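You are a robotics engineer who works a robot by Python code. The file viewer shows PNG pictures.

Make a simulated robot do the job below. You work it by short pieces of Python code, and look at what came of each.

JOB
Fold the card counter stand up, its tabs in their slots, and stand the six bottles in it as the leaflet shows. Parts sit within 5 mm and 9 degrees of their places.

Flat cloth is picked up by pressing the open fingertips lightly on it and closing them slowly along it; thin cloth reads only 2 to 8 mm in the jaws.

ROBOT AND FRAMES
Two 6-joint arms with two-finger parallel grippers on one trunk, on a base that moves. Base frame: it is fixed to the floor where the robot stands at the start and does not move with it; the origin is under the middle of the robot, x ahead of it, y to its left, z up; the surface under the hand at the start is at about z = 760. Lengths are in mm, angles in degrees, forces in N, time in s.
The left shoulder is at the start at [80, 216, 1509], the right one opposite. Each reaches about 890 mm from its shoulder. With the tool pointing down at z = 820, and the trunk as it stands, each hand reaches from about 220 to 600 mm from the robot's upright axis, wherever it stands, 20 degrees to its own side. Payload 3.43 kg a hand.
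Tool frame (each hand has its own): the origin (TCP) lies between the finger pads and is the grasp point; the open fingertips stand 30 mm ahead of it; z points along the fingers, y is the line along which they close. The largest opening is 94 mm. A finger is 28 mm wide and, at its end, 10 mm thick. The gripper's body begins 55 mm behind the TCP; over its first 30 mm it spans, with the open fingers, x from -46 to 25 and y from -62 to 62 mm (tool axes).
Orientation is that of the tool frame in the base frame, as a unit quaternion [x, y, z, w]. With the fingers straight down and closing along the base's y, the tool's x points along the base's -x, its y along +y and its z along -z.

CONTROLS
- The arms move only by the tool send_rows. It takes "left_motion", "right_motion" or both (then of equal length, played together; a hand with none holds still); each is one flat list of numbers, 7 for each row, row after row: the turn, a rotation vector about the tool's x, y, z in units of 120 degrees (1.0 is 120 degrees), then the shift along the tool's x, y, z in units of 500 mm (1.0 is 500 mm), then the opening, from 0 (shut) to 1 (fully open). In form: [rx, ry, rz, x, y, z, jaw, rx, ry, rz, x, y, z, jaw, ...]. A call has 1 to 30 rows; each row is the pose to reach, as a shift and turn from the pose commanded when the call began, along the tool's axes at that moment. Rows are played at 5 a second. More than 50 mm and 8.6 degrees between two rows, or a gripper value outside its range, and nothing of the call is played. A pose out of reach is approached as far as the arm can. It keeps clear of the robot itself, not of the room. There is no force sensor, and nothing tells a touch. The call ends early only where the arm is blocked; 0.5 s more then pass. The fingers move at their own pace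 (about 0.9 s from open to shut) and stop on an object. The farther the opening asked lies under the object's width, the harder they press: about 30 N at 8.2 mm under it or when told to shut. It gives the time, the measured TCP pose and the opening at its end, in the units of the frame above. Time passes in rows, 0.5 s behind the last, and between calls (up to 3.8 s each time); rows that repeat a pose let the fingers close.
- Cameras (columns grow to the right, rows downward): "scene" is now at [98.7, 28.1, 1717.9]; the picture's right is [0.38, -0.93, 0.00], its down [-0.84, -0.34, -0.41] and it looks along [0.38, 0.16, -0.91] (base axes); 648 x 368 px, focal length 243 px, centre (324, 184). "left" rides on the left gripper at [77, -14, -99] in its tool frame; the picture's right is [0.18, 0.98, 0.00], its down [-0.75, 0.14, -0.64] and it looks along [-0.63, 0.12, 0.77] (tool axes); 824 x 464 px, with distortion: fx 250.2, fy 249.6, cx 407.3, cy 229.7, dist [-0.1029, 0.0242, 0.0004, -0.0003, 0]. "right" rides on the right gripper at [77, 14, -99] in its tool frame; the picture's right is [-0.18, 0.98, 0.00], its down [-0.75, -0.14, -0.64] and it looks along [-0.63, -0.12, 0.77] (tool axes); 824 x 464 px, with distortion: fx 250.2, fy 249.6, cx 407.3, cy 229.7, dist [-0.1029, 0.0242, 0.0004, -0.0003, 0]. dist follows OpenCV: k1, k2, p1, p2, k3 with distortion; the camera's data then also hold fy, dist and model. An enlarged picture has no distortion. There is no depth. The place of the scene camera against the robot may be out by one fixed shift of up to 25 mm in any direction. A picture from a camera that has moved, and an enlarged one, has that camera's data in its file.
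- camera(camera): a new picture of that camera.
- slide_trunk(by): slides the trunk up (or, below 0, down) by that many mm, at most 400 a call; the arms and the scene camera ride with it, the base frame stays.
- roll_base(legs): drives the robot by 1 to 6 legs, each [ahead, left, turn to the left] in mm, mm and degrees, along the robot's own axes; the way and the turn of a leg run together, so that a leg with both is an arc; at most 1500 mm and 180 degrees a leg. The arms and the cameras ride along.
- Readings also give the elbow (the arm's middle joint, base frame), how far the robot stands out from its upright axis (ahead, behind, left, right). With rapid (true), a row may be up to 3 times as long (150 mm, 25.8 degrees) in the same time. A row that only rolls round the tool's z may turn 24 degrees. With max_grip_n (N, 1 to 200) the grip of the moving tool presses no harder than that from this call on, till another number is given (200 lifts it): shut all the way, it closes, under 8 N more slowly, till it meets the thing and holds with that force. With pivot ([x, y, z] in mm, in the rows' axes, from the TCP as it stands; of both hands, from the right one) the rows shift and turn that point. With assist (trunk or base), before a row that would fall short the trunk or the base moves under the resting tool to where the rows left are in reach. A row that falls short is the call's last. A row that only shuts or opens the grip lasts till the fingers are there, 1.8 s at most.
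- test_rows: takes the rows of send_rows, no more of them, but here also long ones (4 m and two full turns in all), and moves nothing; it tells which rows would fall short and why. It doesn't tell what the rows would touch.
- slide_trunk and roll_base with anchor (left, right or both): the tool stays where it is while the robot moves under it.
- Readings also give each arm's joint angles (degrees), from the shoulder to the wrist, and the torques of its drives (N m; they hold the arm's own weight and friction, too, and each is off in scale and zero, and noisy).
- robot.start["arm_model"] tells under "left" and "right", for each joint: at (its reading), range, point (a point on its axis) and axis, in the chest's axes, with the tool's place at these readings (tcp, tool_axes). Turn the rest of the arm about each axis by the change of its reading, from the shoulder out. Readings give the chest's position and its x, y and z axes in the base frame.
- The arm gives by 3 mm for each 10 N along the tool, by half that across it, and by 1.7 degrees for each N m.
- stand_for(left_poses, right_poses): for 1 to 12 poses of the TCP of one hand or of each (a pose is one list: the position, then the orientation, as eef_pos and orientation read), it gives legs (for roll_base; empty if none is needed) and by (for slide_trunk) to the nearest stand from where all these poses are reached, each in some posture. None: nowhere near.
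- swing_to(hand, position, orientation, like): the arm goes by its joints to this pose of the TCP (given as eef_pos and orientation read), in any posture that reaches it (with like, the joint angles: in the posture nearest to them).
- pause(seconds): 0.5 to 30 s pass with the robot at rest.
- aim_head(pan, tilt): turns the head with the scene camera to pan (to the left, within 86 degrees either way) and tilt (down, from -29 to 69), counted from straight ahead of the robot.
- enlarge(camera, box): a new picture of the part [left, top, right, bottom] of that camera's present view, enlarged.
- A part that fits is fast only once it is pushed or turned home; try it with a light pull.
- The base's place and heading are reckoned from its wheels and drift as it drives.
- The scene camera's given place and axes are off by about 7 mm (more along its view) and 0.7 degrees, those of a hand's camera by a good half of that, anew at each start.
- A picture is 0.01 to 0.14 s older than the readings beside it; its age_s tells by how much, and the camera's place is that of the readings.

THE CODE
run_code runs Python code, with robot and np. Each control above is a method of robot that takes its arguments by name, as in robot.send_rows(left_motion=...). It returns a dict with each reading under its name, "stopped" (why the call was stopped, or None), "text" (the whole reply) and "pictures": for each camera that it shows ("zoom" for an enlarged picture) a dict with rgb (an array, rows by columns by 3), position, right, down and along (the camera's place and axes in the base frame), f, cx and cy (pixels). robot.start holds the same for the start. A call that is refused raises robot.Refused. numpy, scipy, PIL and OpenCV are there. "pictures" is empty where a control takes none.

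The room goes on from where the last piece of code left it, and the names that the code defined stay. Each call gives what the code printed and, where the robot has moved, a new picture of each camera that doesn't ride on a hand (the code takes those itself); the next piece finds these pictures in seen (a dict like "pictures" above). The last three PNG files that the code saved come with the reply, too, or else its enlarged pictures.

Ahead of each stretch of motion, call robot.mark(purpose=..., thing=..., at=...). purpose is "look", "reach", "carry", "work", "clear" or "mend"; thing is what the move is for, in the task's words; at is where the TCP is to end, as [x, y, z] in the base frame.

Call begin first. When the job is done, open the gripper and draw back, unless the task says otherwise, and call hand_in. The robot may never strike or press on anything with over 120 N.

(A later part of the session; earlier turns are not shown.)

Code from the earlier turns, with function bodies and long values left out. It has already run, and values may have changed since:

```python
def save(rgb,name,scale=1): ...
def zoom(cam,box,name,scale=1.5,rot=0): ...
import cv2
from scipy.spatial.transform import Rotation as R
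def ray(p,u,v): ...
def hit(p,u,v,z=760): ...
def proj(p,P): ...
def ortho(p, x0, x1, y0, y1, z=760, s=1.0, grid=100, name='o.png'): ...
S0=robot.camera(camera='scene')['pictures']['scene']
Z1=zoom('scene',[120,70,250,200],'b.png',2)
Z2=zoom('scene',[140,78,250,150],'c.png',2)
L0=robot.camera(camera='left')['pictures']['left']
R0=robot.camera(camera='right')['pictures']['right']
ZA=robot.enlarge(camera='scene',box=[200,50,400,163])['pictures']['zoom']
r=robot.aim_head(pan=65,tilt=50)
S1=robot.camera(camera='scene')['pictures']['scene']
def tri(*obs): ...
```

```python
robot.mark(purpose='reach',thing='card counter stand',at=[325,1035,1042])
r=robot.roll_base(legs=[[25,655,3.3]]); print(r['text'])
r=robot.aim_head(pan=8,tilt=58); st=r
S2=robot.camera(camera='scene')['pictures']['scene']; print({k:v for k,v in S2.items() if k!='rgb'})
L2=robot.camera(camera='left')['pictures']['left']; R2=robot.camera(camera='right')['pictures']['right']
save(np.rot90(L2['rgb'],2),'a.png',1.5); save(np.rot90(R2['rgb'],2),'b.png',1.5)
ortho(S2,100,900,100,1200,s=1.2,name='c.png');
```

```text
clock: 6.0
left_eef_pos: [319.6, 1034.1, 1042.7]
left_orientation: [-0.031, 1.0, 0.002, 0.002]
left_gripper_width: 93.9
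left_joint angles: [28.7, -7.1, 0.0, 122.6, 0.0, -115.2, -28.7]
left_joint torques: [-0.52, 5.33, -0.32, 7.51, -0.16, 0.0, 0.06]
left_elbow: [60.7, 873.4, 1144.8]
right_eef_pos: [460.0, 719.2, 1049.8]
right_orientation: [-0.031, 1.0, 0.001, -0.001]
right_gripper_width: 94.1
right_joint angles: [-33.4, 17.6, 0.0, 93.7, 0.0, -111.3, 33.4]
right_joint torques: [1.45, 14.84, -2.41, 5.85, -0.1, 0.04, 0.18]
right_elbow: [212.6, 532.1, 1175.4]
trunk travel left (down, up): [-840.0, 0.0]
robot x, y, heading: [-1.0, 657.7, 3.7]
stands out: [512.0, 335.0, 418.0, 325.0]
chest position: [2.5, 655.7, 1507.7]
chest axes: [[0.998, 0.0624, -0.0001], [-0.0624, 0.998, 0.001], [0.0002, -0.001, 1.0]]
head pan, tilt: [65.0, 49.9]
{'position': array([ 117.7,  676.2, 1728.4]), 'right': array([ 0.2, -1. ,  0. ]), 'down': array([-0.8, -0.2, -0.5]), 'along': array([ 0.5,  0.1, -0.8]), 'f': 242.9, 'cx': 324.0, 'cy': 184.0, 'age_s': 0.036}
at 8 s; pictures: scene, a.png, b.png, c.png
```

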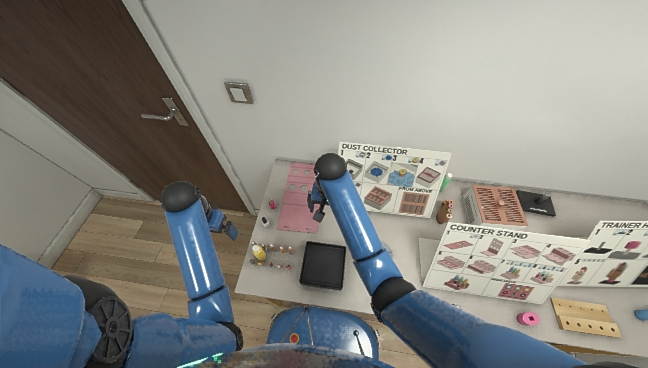

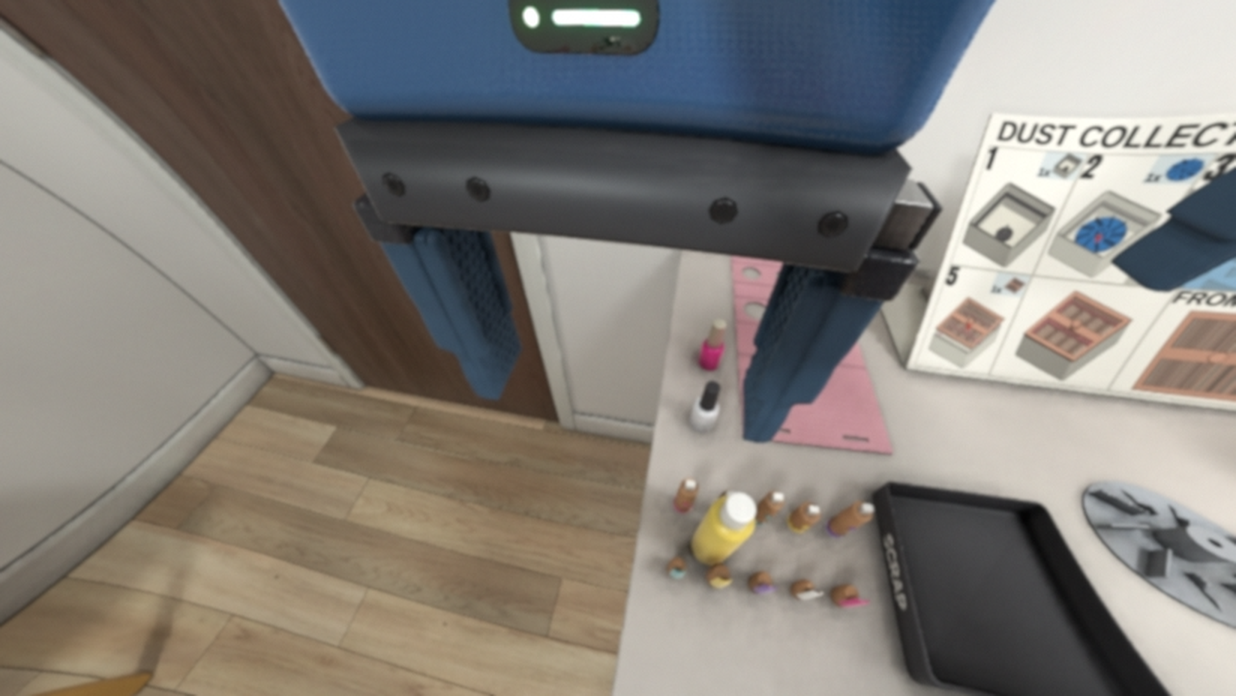

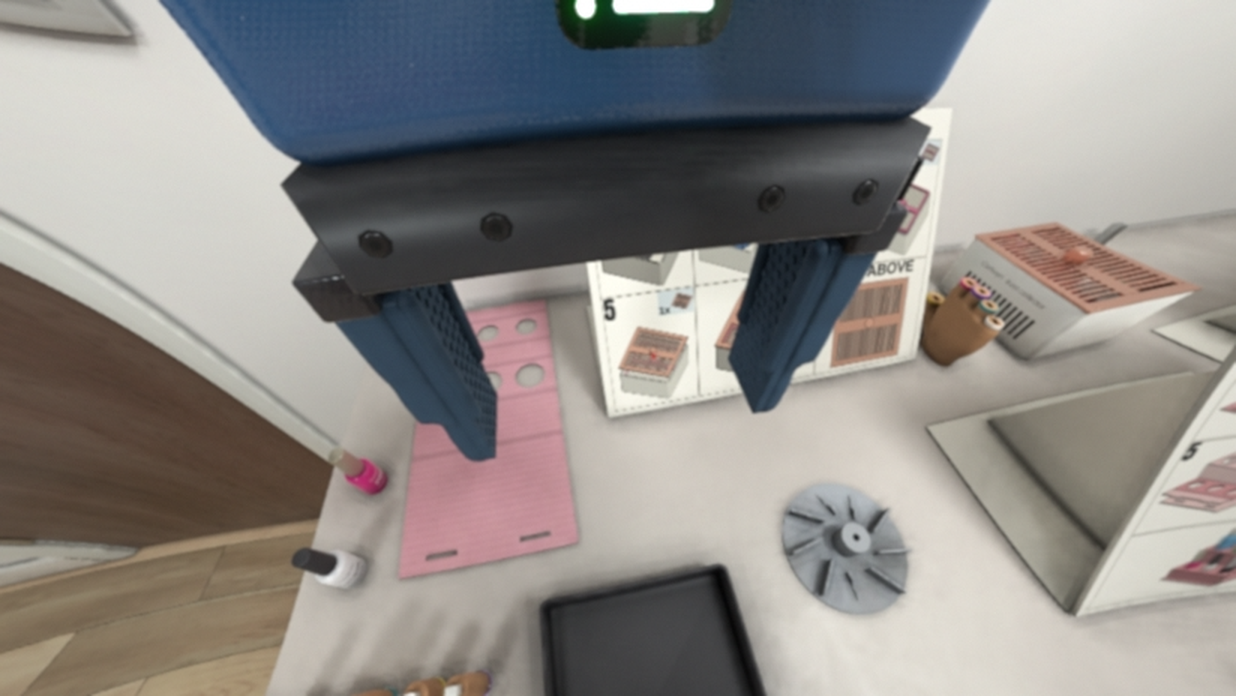

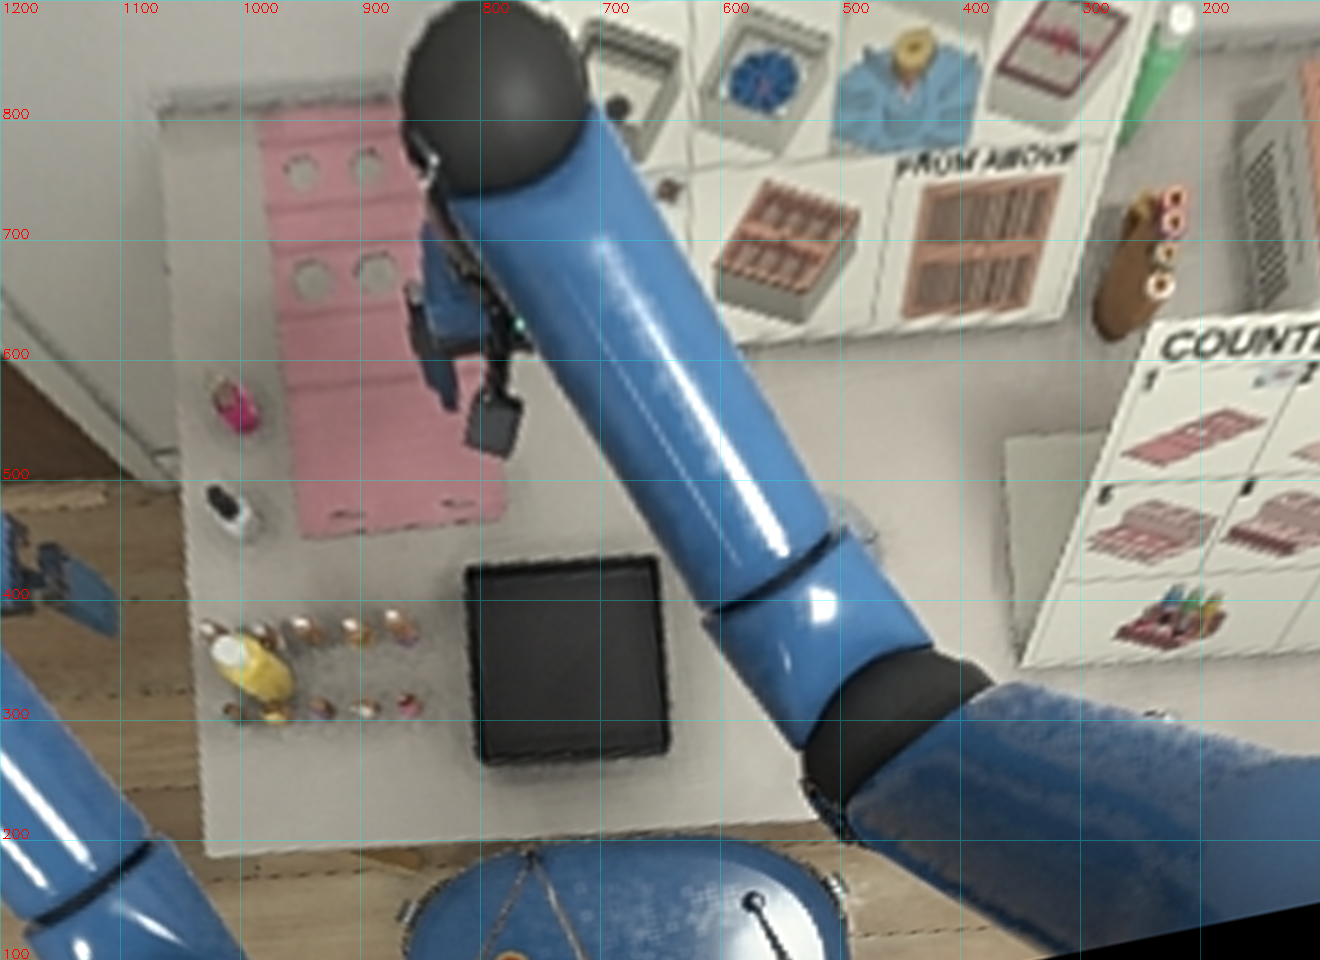

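```python
np.set_printoptions(precision=2,suppress=True,linewidth=160)
def Zm(cam,box): return robot.enlarge(camera=cam,box=[int(b) for b in box])['pictures']['zoom']
SA=Zm('scene',[245,155,353,216]); SB=Zm('scene',[245,185,353,246])
a=ortho(SA,600,840,760,1020,z=762,s=3,grid=20,name=None); b=ortho(SB,420,600,760,1020,z=762,s=3,grid=20,name=None)
save(np.vstack([a,b]),'a.png')
RA=Zm('right',[420,60,600,280]); 
ortho(RA,420,860,740,1020,z=762,s=3,grid=20,name='b.png')
RB=Zm('right',[440,180,560,270]); save(np.rot90(RB['rgb'],2),'c.png',1.5)
```

```text
at 8 s; pictures: a.png, b.png, c.png
```

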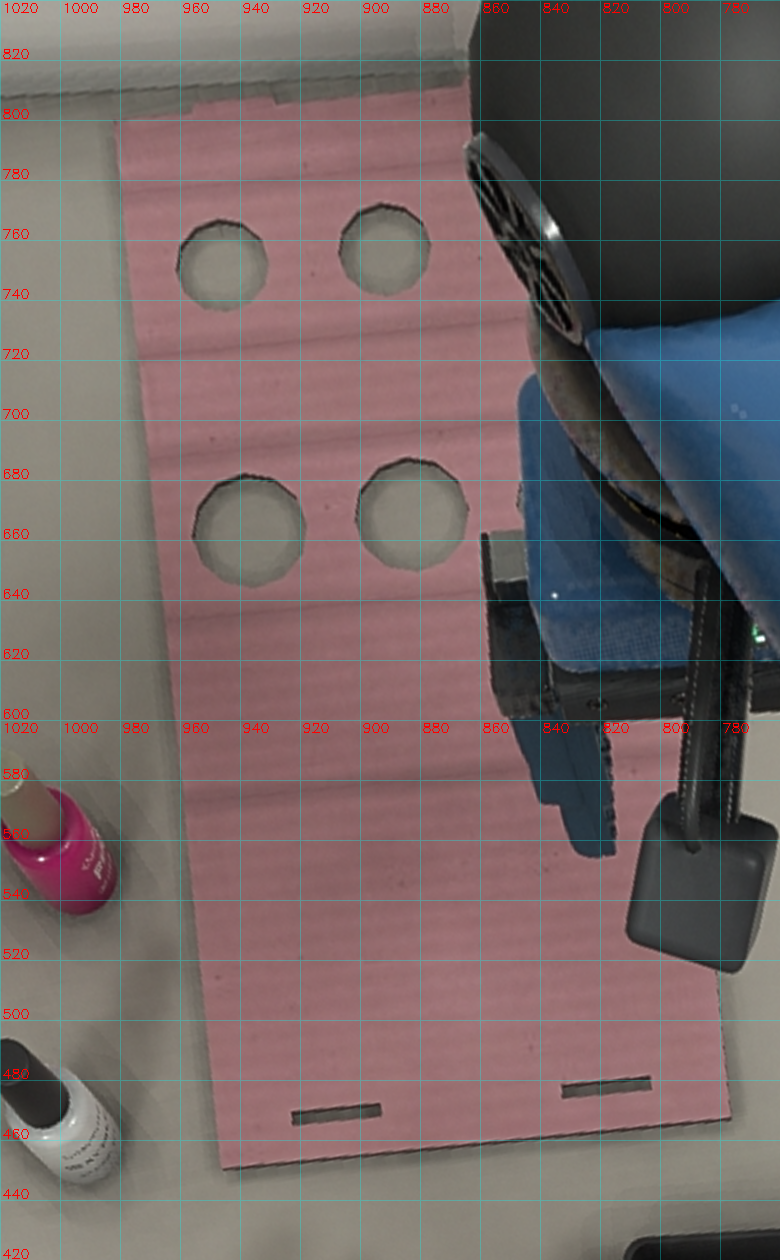

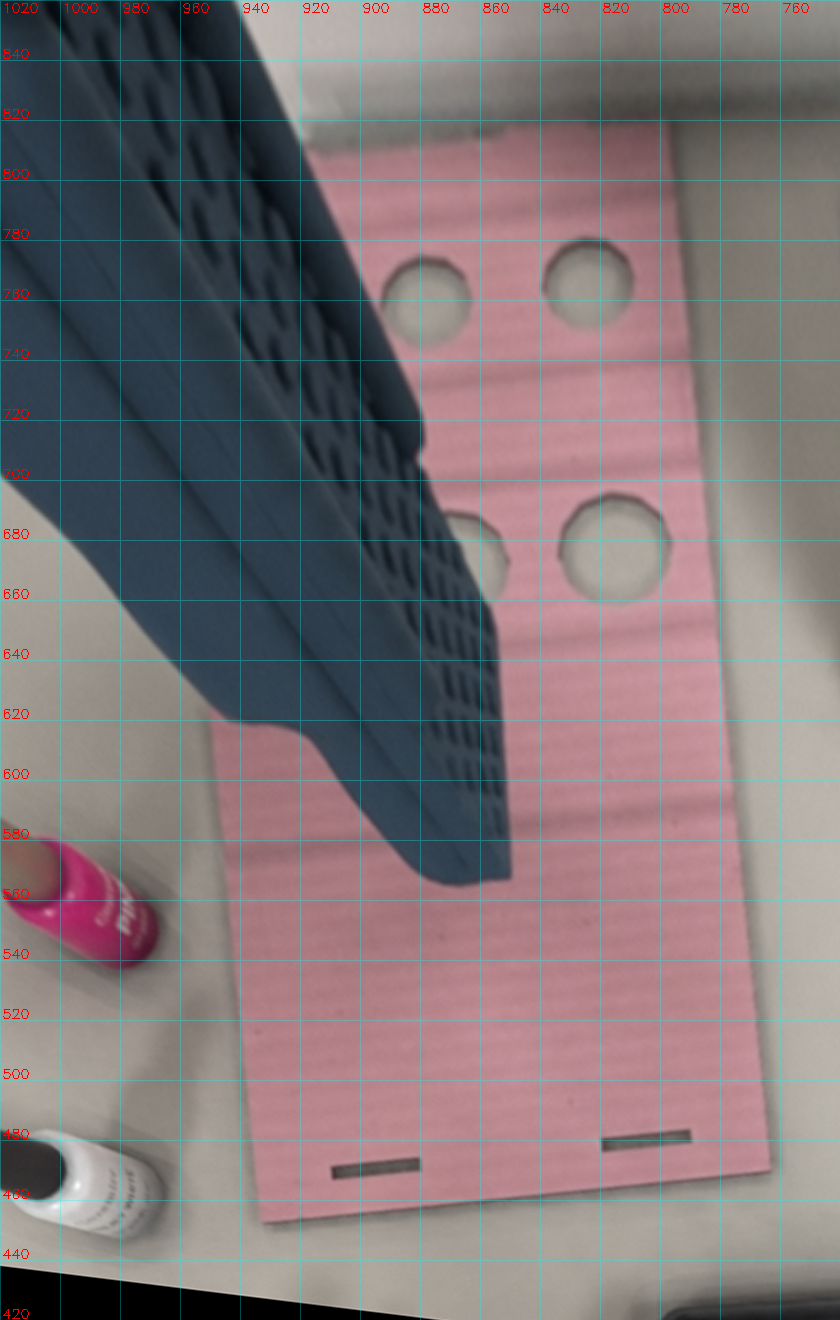

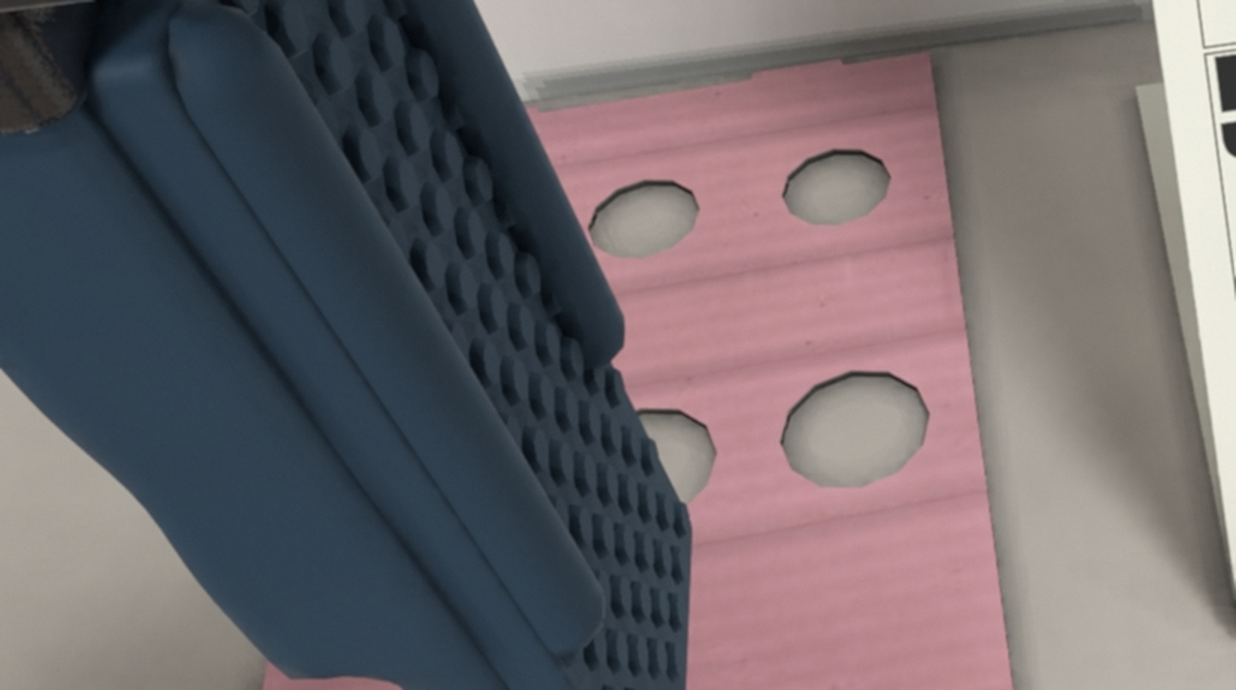

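```python
def T_of(st,h):
    T=np.eye(4); T[:3,:3]=R.from_quat(st[h+'_orientation']).as_matrix(); T[:3,3]=st[h+'_eef_pos']; return T
def plane_view(p,O,ea,eb,a0,a1,b0,b1,s=5,grid=10,name=None):
    # image right = +a, image up = +b
    As=np.arange(a0,a1,1/s); Bs=np.arange(b1,b0,-1/s)
    B,A=np.meshgrid(Bs,As,indexing='ij'); P=np.asarray(O)+A[...,None]*np.asarray(ea)+B[...,None]*np.asarray(eb)
    uv=proj(p,P).astype(np.float32)
    im=cv2.remap(np.ascontiguousarray(p['rgb']).astype(np.uint8),uv[...,0],uv[...,1],cv2.INTER_CUBIC)
    if grid:
        ov=im.copy()
        for a in np.arange(np.ceil(a0/grid)*grid,a1+1,grid):
            c_=int(round((a-a0)*s)); cv2.line(ov,(c_,0),(c_,im.shape[0]),(0,255,255),1)
        for b in np.arange(np.ceil(b0/grid)*grid,b1+1,grid):
            r_=int(round((b1-b)*s)); cv2.line(ov,(0,r_),(im.shape[1],r_),(0,255,255),1)
        im=cv2.addWeighted(im,0.75,ov,0.25,0)
        for a in np.arange(np.ceil(a0/grid)*grid,a1+1,grid): cv2.putText(im,str(int(a)),(int(round((a-a0)*s))+2,12),0,0.42,(255,255,0),1)
        for b in np.arange(np.ceil(b0/grid)*grid,b1+1,grid): cv2.putText(im,str(int(b)),(2,int(round((b1-b)*s))-2),0,0.42,(255,255,0),1)
    if name: save(im,name)
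    return im
def gam(im,g=0.6): return (255*(im/255.)**g).astype(np.uint8)
ims=[]
for h,boxes in [('right',{47:[440,130,660,290],-47:[220,170,400,320]}),('left',{47:[450,180,630,320],-47:[200,150,380,300]})]:
    T=T_of(st,h)
    for y,b in boxes.items():
        p=Zm(h,b)
        ims.append(gam(plane_view(p,T[:3,3]+y*T[:3,1],T[:3,0],-T[:3,2],-25,25,-40,50,s=7,grid=5)))
save(np.hstack(ims),'a.png')
print(T_of(st,'right'),T_of(st,'left'))
for h,p in [('right',R2),('left',L2)]:
    T=T_of(st,h); print(h,T[:3,:3].T@(p['position']-T[:3,3]),T[:3,:3].T@p['right'],T[:3,:3].T@p['down'],T[:3,:3].T@p['along'])
```

```text
[[  -1.     -0.06   -0.    459.1 ]
 [  -0.06    1.     -0.    720.3 ]
 [   0.      0.     -1.   1049.3 ]
 [   0.      0.      0.      1.  ]] [[  -1.     -0.06    0.    318.5 ]
 [  -0.06    1.      0.   1034.7 ]
 [  -0.      0.     -1.   1041.3 ]
 [   0.      0.      0.      1.  ]]
right [ 77.18  13.9  -98.45] [-0.18  0.98 -0.  ] [-0.75 -0.14 -0.64] [-0.63 -0.12  0.76]
left [  76.63  -15.77 -101.14] [ 0.18  0.98 -0.  ] [-0.75  0.14 -0.64] [-0.63  0.12  0.77]
at 8 s; pictures: a.png
```

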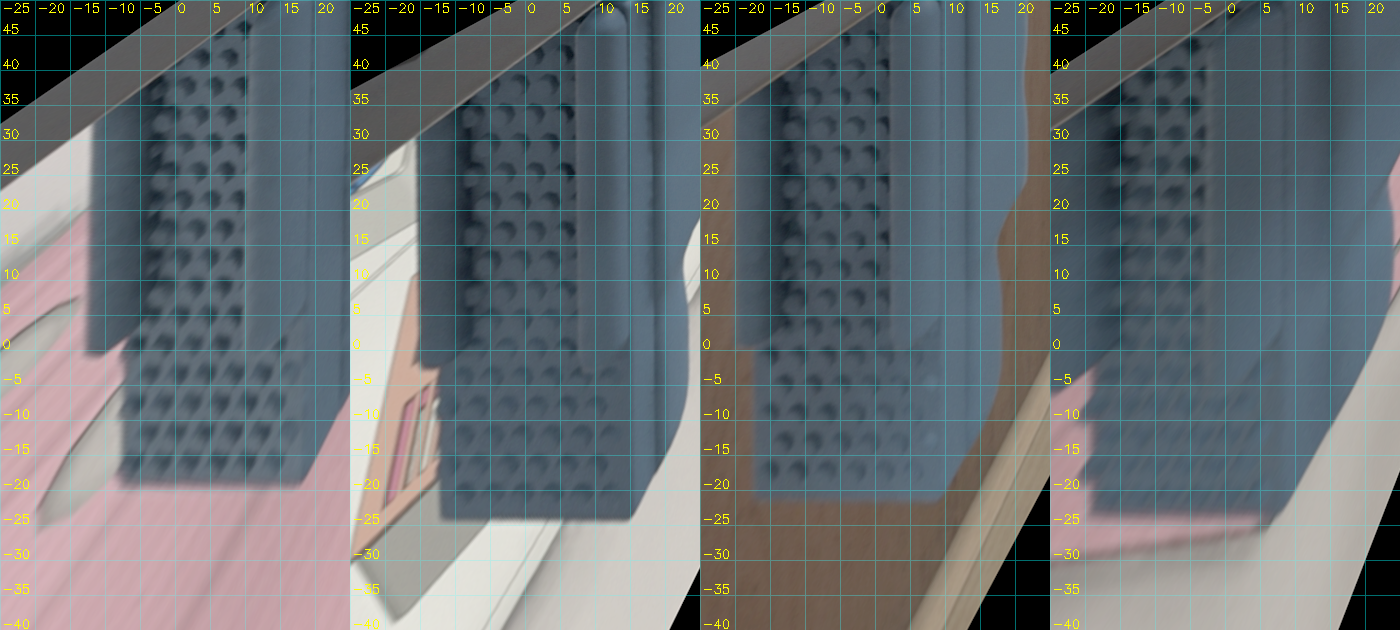

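```python
p=Zm('scene',[170,190,278,251]); save(gam(p['rgb']),'a.png',2); SF=p
p=Zm('left',[0,250,138,328]); save(gam(np.rot90(p['rgb'],2)),'b.png',1.5)
p=Zm('right',[440,140,640,290]); save(gam(np.rot90(p['rgb'],2)),'c.png',1.5)
```

```text
at 8 s; pictures: a.png, b.png, c.png
```

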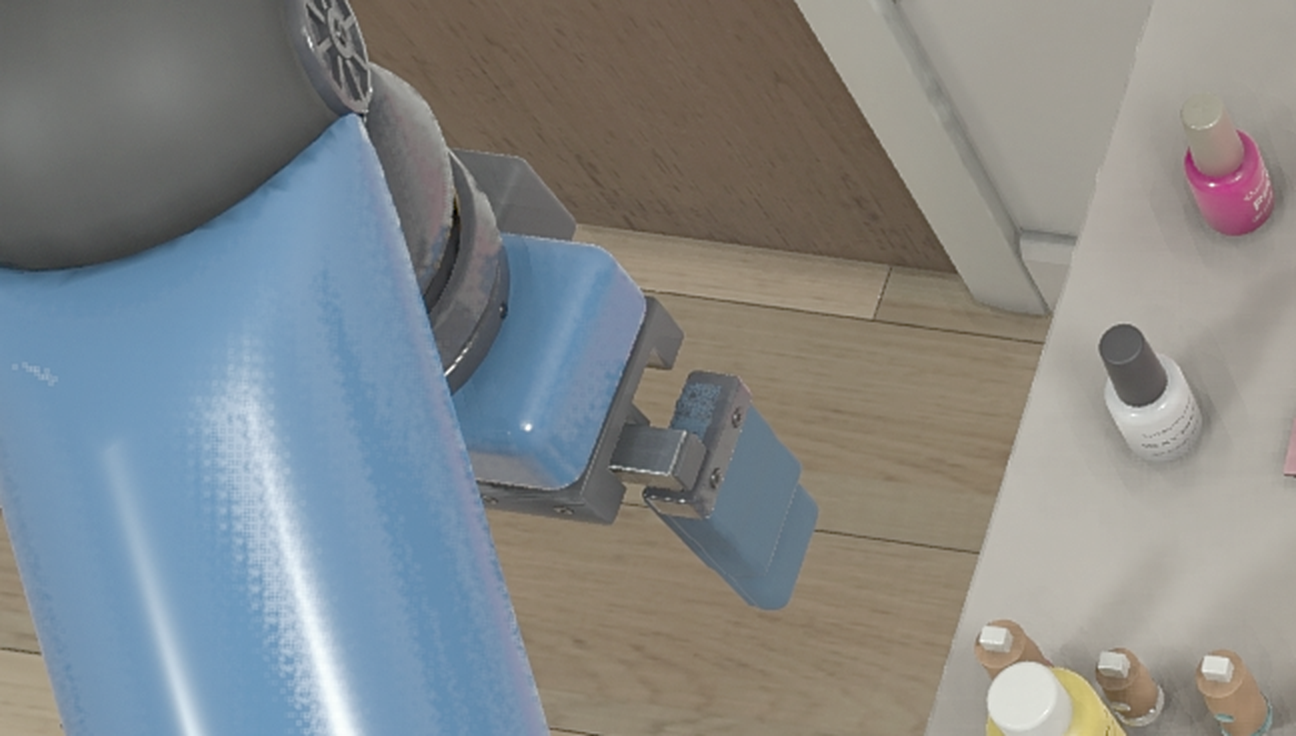

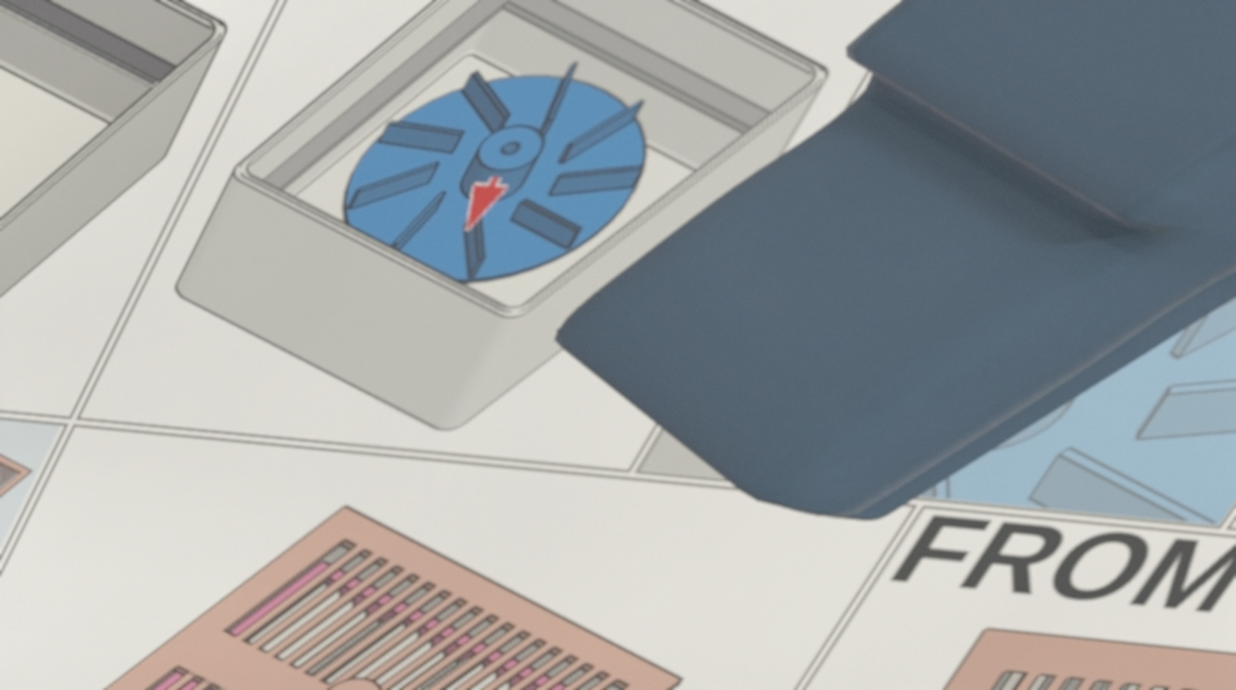

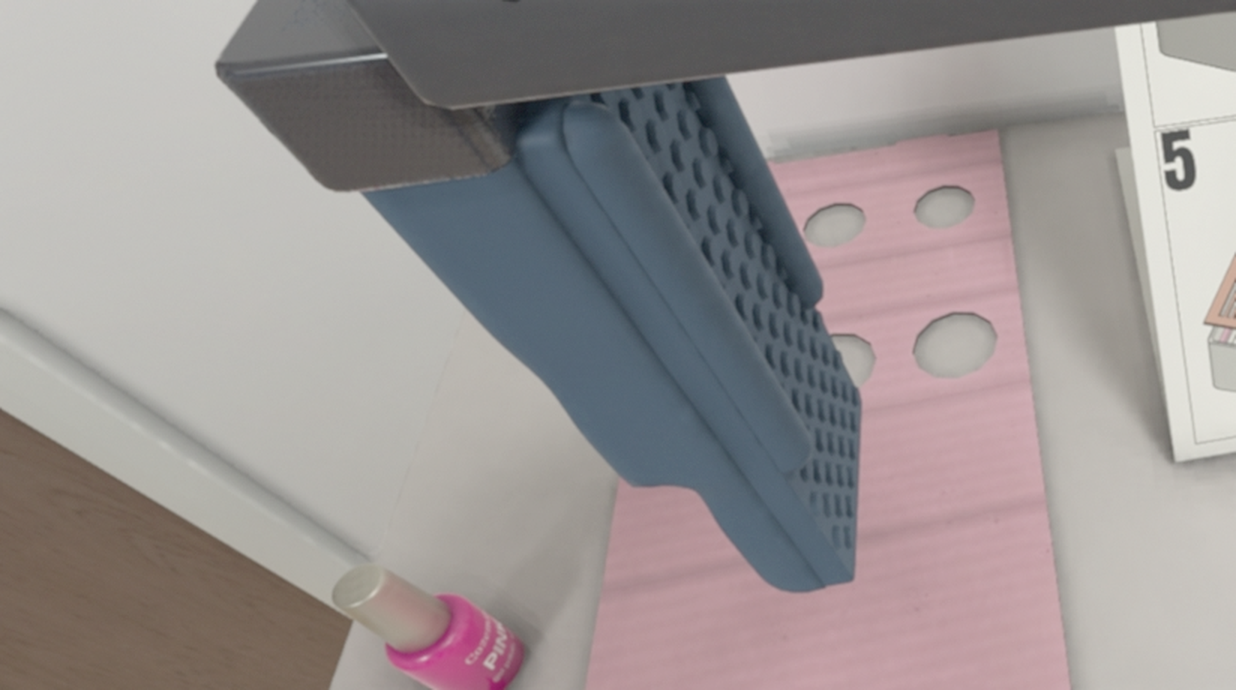

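```python
from scipy.optimize import least_squares
from scipy.spatial.transform import Slerp
from scipy.interpolate import PchipInterpolator
AM=robot.start['arm_model']
def chest(st):
    C=np.eye(4); A=np.array(st['chest axes']).T; U,_,Vt=np.linalg.svd(A); C[:3,:3]=U@Vt; C[:3,3]=st['chest position']; return C
def fk(h,q,C,pts=False):
    m=AM[h]; G=np.eye(4); P=[]
    for i in range(7):
        a=np.array(m['axis'][i]); p=np.array(m['point'][i]); P.append((C@G@np.r_[p,1])[:3])
        if np.linalg.norm(a)<.5: continue
        Rm=R.from_rotvec(a/np.linalg.norm(a)*np.radians(q[i]-m['at'][i])).as_matrix()
        E=np.eye(4); E[:3,:3]=Rm; E[:3,3]=p-Rm@p; G=G@E
    T=np.eye(4); A=np.array(m['tool_axes']).T; U,_,Vt=np.linalg.svd(A); T[:3,:3]=U@Vt; T[:3,3]=m['tcp']
    T=C@G@T
    return (T,np.array(P)) if pts else T
IDX=[0,1,3,4,5,6]
def ik(h,T,C,q0):
    q=np.array(q0,float)
    def f(x):
        q[IDX]=x; F=fk(h,q,C)
        return np.r_[F[:3,3]-T[:3,3],200*R.from_matrix(F[:3,:3]@T[:3,:3].T).as_rotvec()]
    s=least_squares(f,q[IDX].copy(),method='lm'); q[IDX]=s.x
    rg=np.array(AM[h]['range']); mar=np.min(np.minimum(q-rg[:,0],rg[:,1]-q)[IDX])
    return q.copy(),np.linalg.norm(s.fun),mar
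def Rx(a): return R.from_euler('x',a,degrees=True).as_matrix()
def Ry(a): return R.from_euler('y',a,degrees=True).as_matrix()
def Rz(a): return R.from_euler('z',a,degrees=True).as_matrix()
def TT(p=(0,0,0),Rm=np.eye(3)):
    T=np.eye(4); T[:3,:3]=Rm; T[:3,3]=p; return T
inv=np.linalg.inv
DOWN=np.diag([-1.,1,-1])
def ang(A,B): return np.degrees(np.linalg.norm(R.from_matrix(A[:3,:3].T@B[:3,:3]).as_rotvec()))
def dense(T0,ways,blend=0.35,m=40):
    """piecewise-linear pose path through ways with rounded corners; list of poses and way index"""
    Ts=[T0]+list(ways); out=[];idx=[]
    def lerp(A,B,s): return TT(A[:3,3]*(1-s)+B[:3,3]*s, A[:3,:3]@R.from_rotvec(s*R.from_matrix(A[:3,:3].T@B[:3,:3]).as_rotvec()).as_matrix())
    n=len(Ts)-1; L=[max(np.linalg.norm(Ts[i+1][:3,3]-Ts[i][:3,3]),1e-6) for i in range(n)]
    bl=blend if hasattr(blend,'__len__') else [blend*min(L[i],L[i+1]) for i in range(n-1)]
    s0=0
    for i in range(n):
        s1=1-min(bl[i]/L[i],.5) if i<n-1 else 1
        for s in np.linspace(s0,s1,m): out.append(lerp(Ts[i],Ts[i+1],s)); idx.append(i+s)
        if i<n-1:
            s0=min(bl[i]/L[i+1],.5); A=lerp(Ts[i],Ts[i+1],s1); B=lerp(Ts[i+1],Ts[i+2],s0)
            for t in np.linspace(0,1,m//2)[1:-1]:
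                out.append(lerp(lerp(A,Ts[i+1],t),lerp(Ts[i+1],B,t),t)); idx.append(i+s1+t*(1-s1+s0))
    return out,np.array(idx)
def lerpT(A,B,s): return TT(A[:3,3]*(1-s)+B[:3,3]*s, A[:3,:3]@R.from_rotvec(s*R.from_matrix(A[:3,:3].T@B[:3,:3]).as_rotvec()).as_matrix())
def ease(n,a=0.25):
    t=np.linspace(0,1,401); v=np.clip(np.minimum(t,1-t)/a,0,1); v=0.12+0.88*v*v*(3-2*v); s=np.r_[0,np.cumsum((v[1:]+v[:-1])/2)]; s/=s[-1]
    return np.interp(np.arange(1,n+1)/n,t,s)
def timed(Ts,v=40,w=7.5,n=None,idx=None):
    c=np.r_[0,np.cumsum([max(np.linalg.norm(B[:3,3]-A[:3,3])/v,ang(A,B)/w,1e-9) for A,B in zip(Ts[:-1],Ts[1:])])]
    if n is None: n=max(2,int(np.ceil(c[-1]*1.29)))
    k=np.interp(ease(n)*c[-1],c,np.arange(len(Ts)))
    out=[lerpT(Ts[int(min(x,len(Ts)-2))],Ts[int(min(x,len(Ts)-2))+1],x-int(min(x,len(Ts)-2))) for x in k]
    return out if idx is None else (out,np.interp(k,np.arange(len(Ts)),idx))
CMD={h:T_of(st,h) for h in ('left','right')}; JAW={'left':94.,'right':94.}
def path(h,ways,jaws=None,v=40,w=7.5,n=None,blend=0.35,T0=None):
    D,idx=dense(CMD[h] if T0 is None else T0,ways,blend); Ts,k=timed(D,v,w,n,idx)
    if jaws is None: J=[JAW[h]]*len(Ts)
    else: J=list(np.interp(k,np.arange(len(ways)+1),[JAW[h]]+list(jaws)))
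    return list(zip(Ts,J))
def rows(h,seq):
    T0=CMD[h]; o=[]
    for T,j in seq:
        D=inv(T0)@T
        o+=list(np.degrees(R.from_matrix(D[:3,:3]).as_rotvec())/120)+list(D[:3,3]/500)+[float(np.clip(j/94,0,1))]
    return [float(x) for x in o]
def check(h,seq,C=None,q0=None,every=3,show=True):
    C=chest(st) if C is None else C; q=st[h+'_joint angles'] if q0 is None else q0; worst=1e9
    for i,(T,j) in enumerate(seq):
        q,e,m=ik(h,T,C,q); worst=min(worst,m if e<1 else -99)
        if show and (i%every==0 or i==len(seq)-1):
            _,P=fk(h,q,C,True); print(h,i,'tcp',T[:3,3].round(),'q',q[IDX].round(),'err %.1f mar %.0f'%(e,m),'elb',P[3].round(),'wr',P[5].round())
    return q,worst
def report(hs=('left','right')):
    for h in hs:
        M=T_of(st,h); print(h,'at',M[:3,3],'off',M[:3,3]-CMD[h][:3,3],'rot off',np.degrees(R.from_matrix(M[:3,:3]@CMD[h][:3,:3].T).as_rotvec()),'jaw',st[h+'_gripper_width'],'q',st[h+'_joint angles'])
def play(left=None,right=None,quiet=False,**kw):
    global st
    S={h:list(s) for h,s in (('left',left),('right',right)) if s}
    n=max(len(s) for s in S.values())
    for h in S: S[h]+=[S[h][-1]]*(n-len(S[h]))
    parts=int(np.ceil(n/30)); step=int(np.ceil(n/parts))
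    for a in range(0,n,step):
        st=robot.send_rows(**{h+'_motion':rows(h,s[a:a+step]) for h,s in S.items()},**kw)
        for h,s in S.items(): CMD[h],JAW[h]=s[a:a+step][-1]
        if st['stopped']:
            print('STOPPED',st['stopped'],st['text']); report(); return False
    if not quiet: print('clock',st['clock'],'rows',n); report(S.keys())
    return True
C0=chest(st)
for h in ('left','right'): print(h,fk(h,st[h+'_joint angles'],C0)[:3,3],st[h+'_eef_pos'])
HEAD=3.6
for dz in (230,260,290):
    C=C0.copy(); C[2,3]-=dz
    check('left',[(TT([672,905,790],Rz(5.7)@DOWN),44)],C)
C=C0.copy(); C[2,3]-=260
# in-air poses
def side(h,theta,flip=False):
    # tool pointing across the card; tool x along the card's running direction (theta) or against it
    u=np.array([np.cos(np.radians(theta)),0,np.sin(np.radians(theta))]); x=-u if flip else u
    z=np.array([0,1.,0]) if h=='right' else np.array([0,-1.,0])
    return np.stack([x,np.cross(z,x),z],1)
q=st['right_joint angles']
q,_=check('right',path('right',[TT([430,640,1100],Rz(HEAD)@Rx(90)@DOWN)]),C0,every=5)
for th in (180,135,90,60,45):
    q,_=check('right',[(TT([430,700,1100],Rz(HEAD)@side('right',th)),20)],C,q)
```

```text
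left [ 319.22 1036.15 1043.59] [318.5, 1034.7, 1041.3]
right [ 459.2   721.07 1051.22] [459.1, 720.3, 1049.3]
left 0 tcp [672. 905. 790.] q [ -1.  47.  38.  -0. -85.   3.] err 0.0 mar 30 elb [ 359.  891. 1059.] wr [672. 905. 995.]
left 0 tcp [672. 905. 790.] q [ -1.  46.  46.  -0. -92.   3.] err 0.0 mar 23 elb [ 354.  891. 1022.] wr [672. 905. 995.]
left 0 tcp [672. 905. 790.] q [ -1.  45.  52.  -0. -97.   3.] err 0.0 mar 18 elb [353. 891. 991.] wr [672. 905. 995.]
right 0 tcp [ 459.  719. 1050.] q [ -33.   17.   94.    1. -111.   33.] err 0.0 mar 4 elb [ 210.  532. 1174.] wr [ 459.  715. 1255.]
right 5 tcp [ 449.  693. 1067.] q [ -18.    7.  106.   30. -101.   27.] err 0.0 mar 14 elb [ 170.  477. 1154.] wr [ 456.  589. 1243.]
right 10 tcp [ 438.  661. 1087.] q [ -1.  -0. 101.  67. -94.  10.] err 0.0 mar 21 elb [ 131.  450. 1147.] wr [ 449.  473. 1168.]
right 15 tcp [ 430.  640. 1100.] q [  6.  -1.  89.  90. -96.  -2.] err 0.0 mar 19 elb [ 127.  447. 1147.] wr [ 443.  435. 1100.]
right 0 tcp [ 430.  700. 1100.] q [ -4.  10. 125.  87. -87.  46.] err 0.0 mar 22 elb [196. 462. 899.] wr [ 443.  495. 1100.]
right 0 tcp [ 430.  700. 1100.] q [ -4.  10. 125.  87. -87.  91.] err 0.0 mar 22 elb [196. 462. 899.] wr [ 443.  495. 1100.]
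right 0 tcp [ 430.  700. 1100.] q [ -4.  10. 125.  87. -87. 136.] err 0.0 mar 22 elb [196. 462. 899.] wr [ 443.  495. 1100.]
right 0 tcp [ 430.  700. 1100.] q [ -4.  10. 125.  87. -87. 166.] err 0.0 mar 6 elb [196. 462. 899.] wr [ 443.  495. 1100.]
right 0 tcp [ 430.  700. 1100.] q [ -4.  10. 125.  87. -87. 181.] err 0.0 mar -9 elb [196. 462. 899.] wr [ 443.  495. 1100.]
at 8 s; pictures: none, as the robot has not moved
```

```python
CARD_YAW=5.7
sl=path('left',[TT([660,903,1130],Rz(CARD_YAW)@DOWN)],[44],n=16)
sr=path('right',[TT([430,620,1090],Rz(HEAD)@side('right',150))],[34],n=16)
check('left',sl,every=5); check('right',sr,every=5)
for h,s in (('left',sl),('right',sr)):
    print(max(ang(a[0],b[0]) for a,b in zip(s[:-1],s[1:])),max(np.linalg.norm(a[0][:3,3]-b[0][:3,3]) for a,b in zip(s[:-1],s[1:])))
print(robot.test_rows(left_motion=rows('left',sl),right_motion=rows('right',sr))['text'])
```

```text
left 0 tcp [ 323. 1033. 1042.] q [  28.   -7.  122.    0. -115.  -28.] err 0.0 mar -0 elb [  64.  875. 1145.] wr [ 322. 1032. 1247.]
left 5 tcp [ 435.  990. 1071.] q [  13.    8.  111.   -0. -119.  -13.] err 0.0 mar -4 elb [ 151.  903. 1155.] wr [ 434.  990. 1276.]
left 10 tcp [ 571.  937. 1107.] q [   3.   28.   88.   -0. -116.   -2.] err 0.0 mar -1 elb [ 271.  902. 1207.] wr [ 571.  937. 1312.]
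left 15 tcp [ 660.  903. 1130.] q [  -1.   44.   64.   -0. -108.    3.] err 0.0 mar 7 elb [ 347.  890. 1273.] wr [ 660.  903. 1335.]
right 0 tcp [ 459.  719. 1050.] q [ -33.   17.   94.    1. -111.   33.] err 0.0 mar 4 elb [ 211.  532. 1174.] wr [ 460.  715. 1255.]
right 5 tcp [ 449.  686. 1063.] q [ -16.    9.  102.   32. -106.   35.] err 0.0 mar 9 elb [ 185.  480. 1158.] wr [ 476.  584. 1239.]
right 10 tcp [ 438.  646. 1079.] q [   2.    2.   96.   68. -100.   30.] err 0.0 mar 15 elb [ 147.  449. 1149.] wr [ 466.  460. 1160.]
right 15 tcp [ 430.  620. 1090.] q [  9.  -1.  87.  89. -99.  26.] err 0.0 mar 16 elb [ 130.  445. 1147.] wr [ 443.  415. 1090.]
0.17339791909893645 30.17705545089237
7.5157648339771415 8.981292393801395
left hand would fall short: row 3, 4, 5, 6, 7, 8, 9, 10, 11, 12, 13, 14 (row 3: joint 5 at its end (1 is at the shoulder); short by 22.0 mm and 0.0 degrees; another posture of the arm reaches the last pose; with assist the robot looks for a place from which the rows are in reach)
at 8 s; pictures: scene
```

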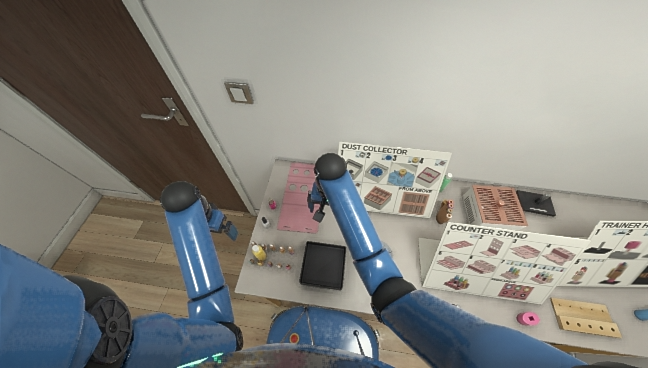

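```python
sl=path('left',[TT([490,970,1015],Rz(4.5)@DOWN),TT([660,903,1120],Rz(CARD_YAW)@DOWN)],[70,44],n=16,blend=0.45)
print(check('left',sl,show=False))
t=robot.test_rows(left_motion=rows('left',sl),right_motion=rows('right',sr))['text']; print(t)
if 'fall short' not in t:
    robot.mark(purpose='reach',thing='card counter stand',at=[672,905,790])
    play(sl,sr)
    PA=Zm('left',[230,100,570,330]); TA=T_of(st,'left'); save(np.rot90(PA['rgb'],2),'a.png',1.5)
```

```text
(array([  -1.19,   43.41,    0.  ,   62.85,   -0.  , -106.26,    3.3 ]), np.float64(0.32078747336417734))
every row is in reach
clock 12.0 rows 16
left at [ 660.3  902.7 1122.2] off [ 0.3 -0.3  2.2] rot off [-0.01  0.11  0.14] jaw 44.0 q [-1.0, 43.7, 0.0, 62.6, 0.0, -106.5, 3.3]
right at [ 431.2  619.  1090.2] off [ 1.2 -1.   0.2] rot off [ 0.   -0.06 -0.16] jaw 33.8 q [8.8, -0.6, 0.0, 87.4, 89.5, -98.7, 26.7]
at 12 s; pictures: scene, a.png
```

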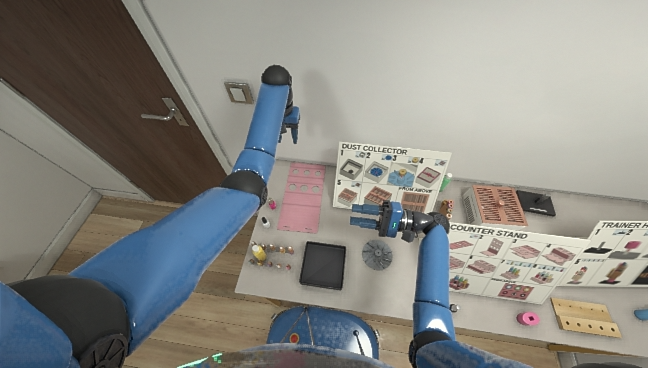

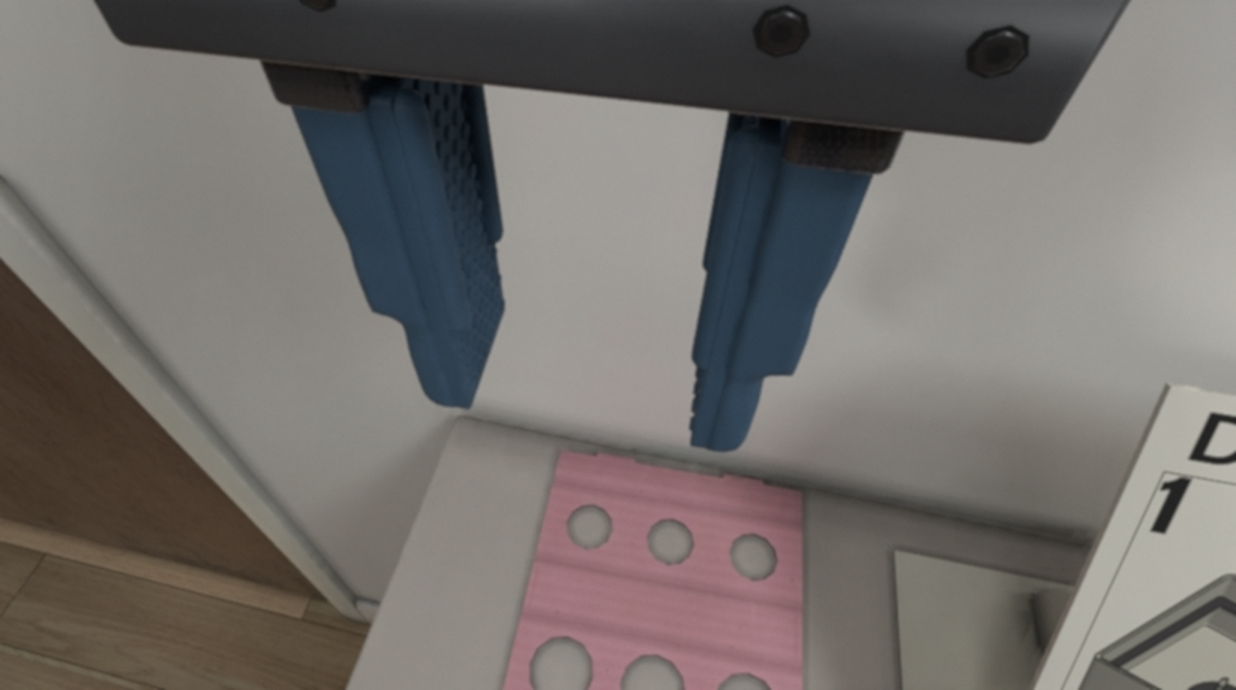

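```python
from scipy import ndimage as ndi
def pinkness(rgb):
    f=rgb.astype(float); return (f[...,0]-f[...,1])/(f.sum(-1)/3+8)
def holes(p,z=761.5,x0=430,x1=830,y0=740,y1=1010,s=4,thr=0.15):
    im=ortho(p,x0,x1,y0,y1,z=z,s=s,grid=0,name=None); m=ndi.gaussian_filter(pinkness(im),1.0)>thr
    lab,n=ndi.label(~m); out=[]
    for i in range(1,n+1):
        rr,cc=np.nonzero(lab==i); A=len(rr)/s/s
        if 60<A<1500 and rr.min()>0 and cc.min()>0 and rr.max()<im.shape[0]-1 and cc.max()<im.shape[1]-1:
            out.append((x1-rr.mean()/s,y1-cc.mean()/s,A,np.ptp(rr)/s,np.ptp(cc)/s))
    return np.array(out),im
PA2=Zm('left',[300,0,480,135]); H,im=holes(PA2); print('left cam',H,PA2['position']); 
PA3=Zm('left',[240,0,560,180]); H,im=holes(PA3); print('left cam',H); 
SC=Zm('scene',[230,155,375,237]); H,im2=holes(SC); print('scene',H)
save(np.hstack([im,im2]),'a.png',0.6)
LA=robot.camera(camera='left')['pictures']['left']
RA2=robot.camera(camera='right')['pictures']['right']; save(RA2['rgb'],'b.png',1.5)
SG=Zm('scene',[335,190,443,251]); TG=T_of(st,'right'); save(gam(SG['rgb']),'c.png',2)
```

```text
left cam [[ 682.37  818.14 1061.44   36.75   37.  ]
 [ 676.89  872.41 1059.25   36.75   36.75]
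 [ 671.36  926.71 1064.94   36.75   36.75]] [ 585.7  880.6 1221.1]
left cam [[ 770.83  826.96  662.38   29.     29.  ]
 [ 765.34  881.26  665.75   29.     29.25]
 [ 759.86  935.52  671.31   29.     29.5 ]
 [ 682.33  818.07 1046.69   36.5    36.75]
 [ 676.89  872.31 1045.88   36.5    36.5 ]
 [ 671.35  926.58 1053.19   36.5    36.75]]
scene [[ 762.26  838.19  658.75   29.     29.25]
 [ 756.87  892.11  664.06   28.75   29.25]
 [ 751.62  946.15  661.12   28.75   29.25]
 [ 673.82  829.07 1034.06   36.25   36.75]
 [ 668.56  883.06 1036.31   36.     36.5 ]
 [ 663.18  937.11 1037.56   36.25   36.5 ]
 [ 477.86  818.17   81.62    5.     28.  ]
 [ 468.9   908.17   79.38    5.25   27.5 ]]
at 12 s; pictures: a.png, b.png, c.png
```

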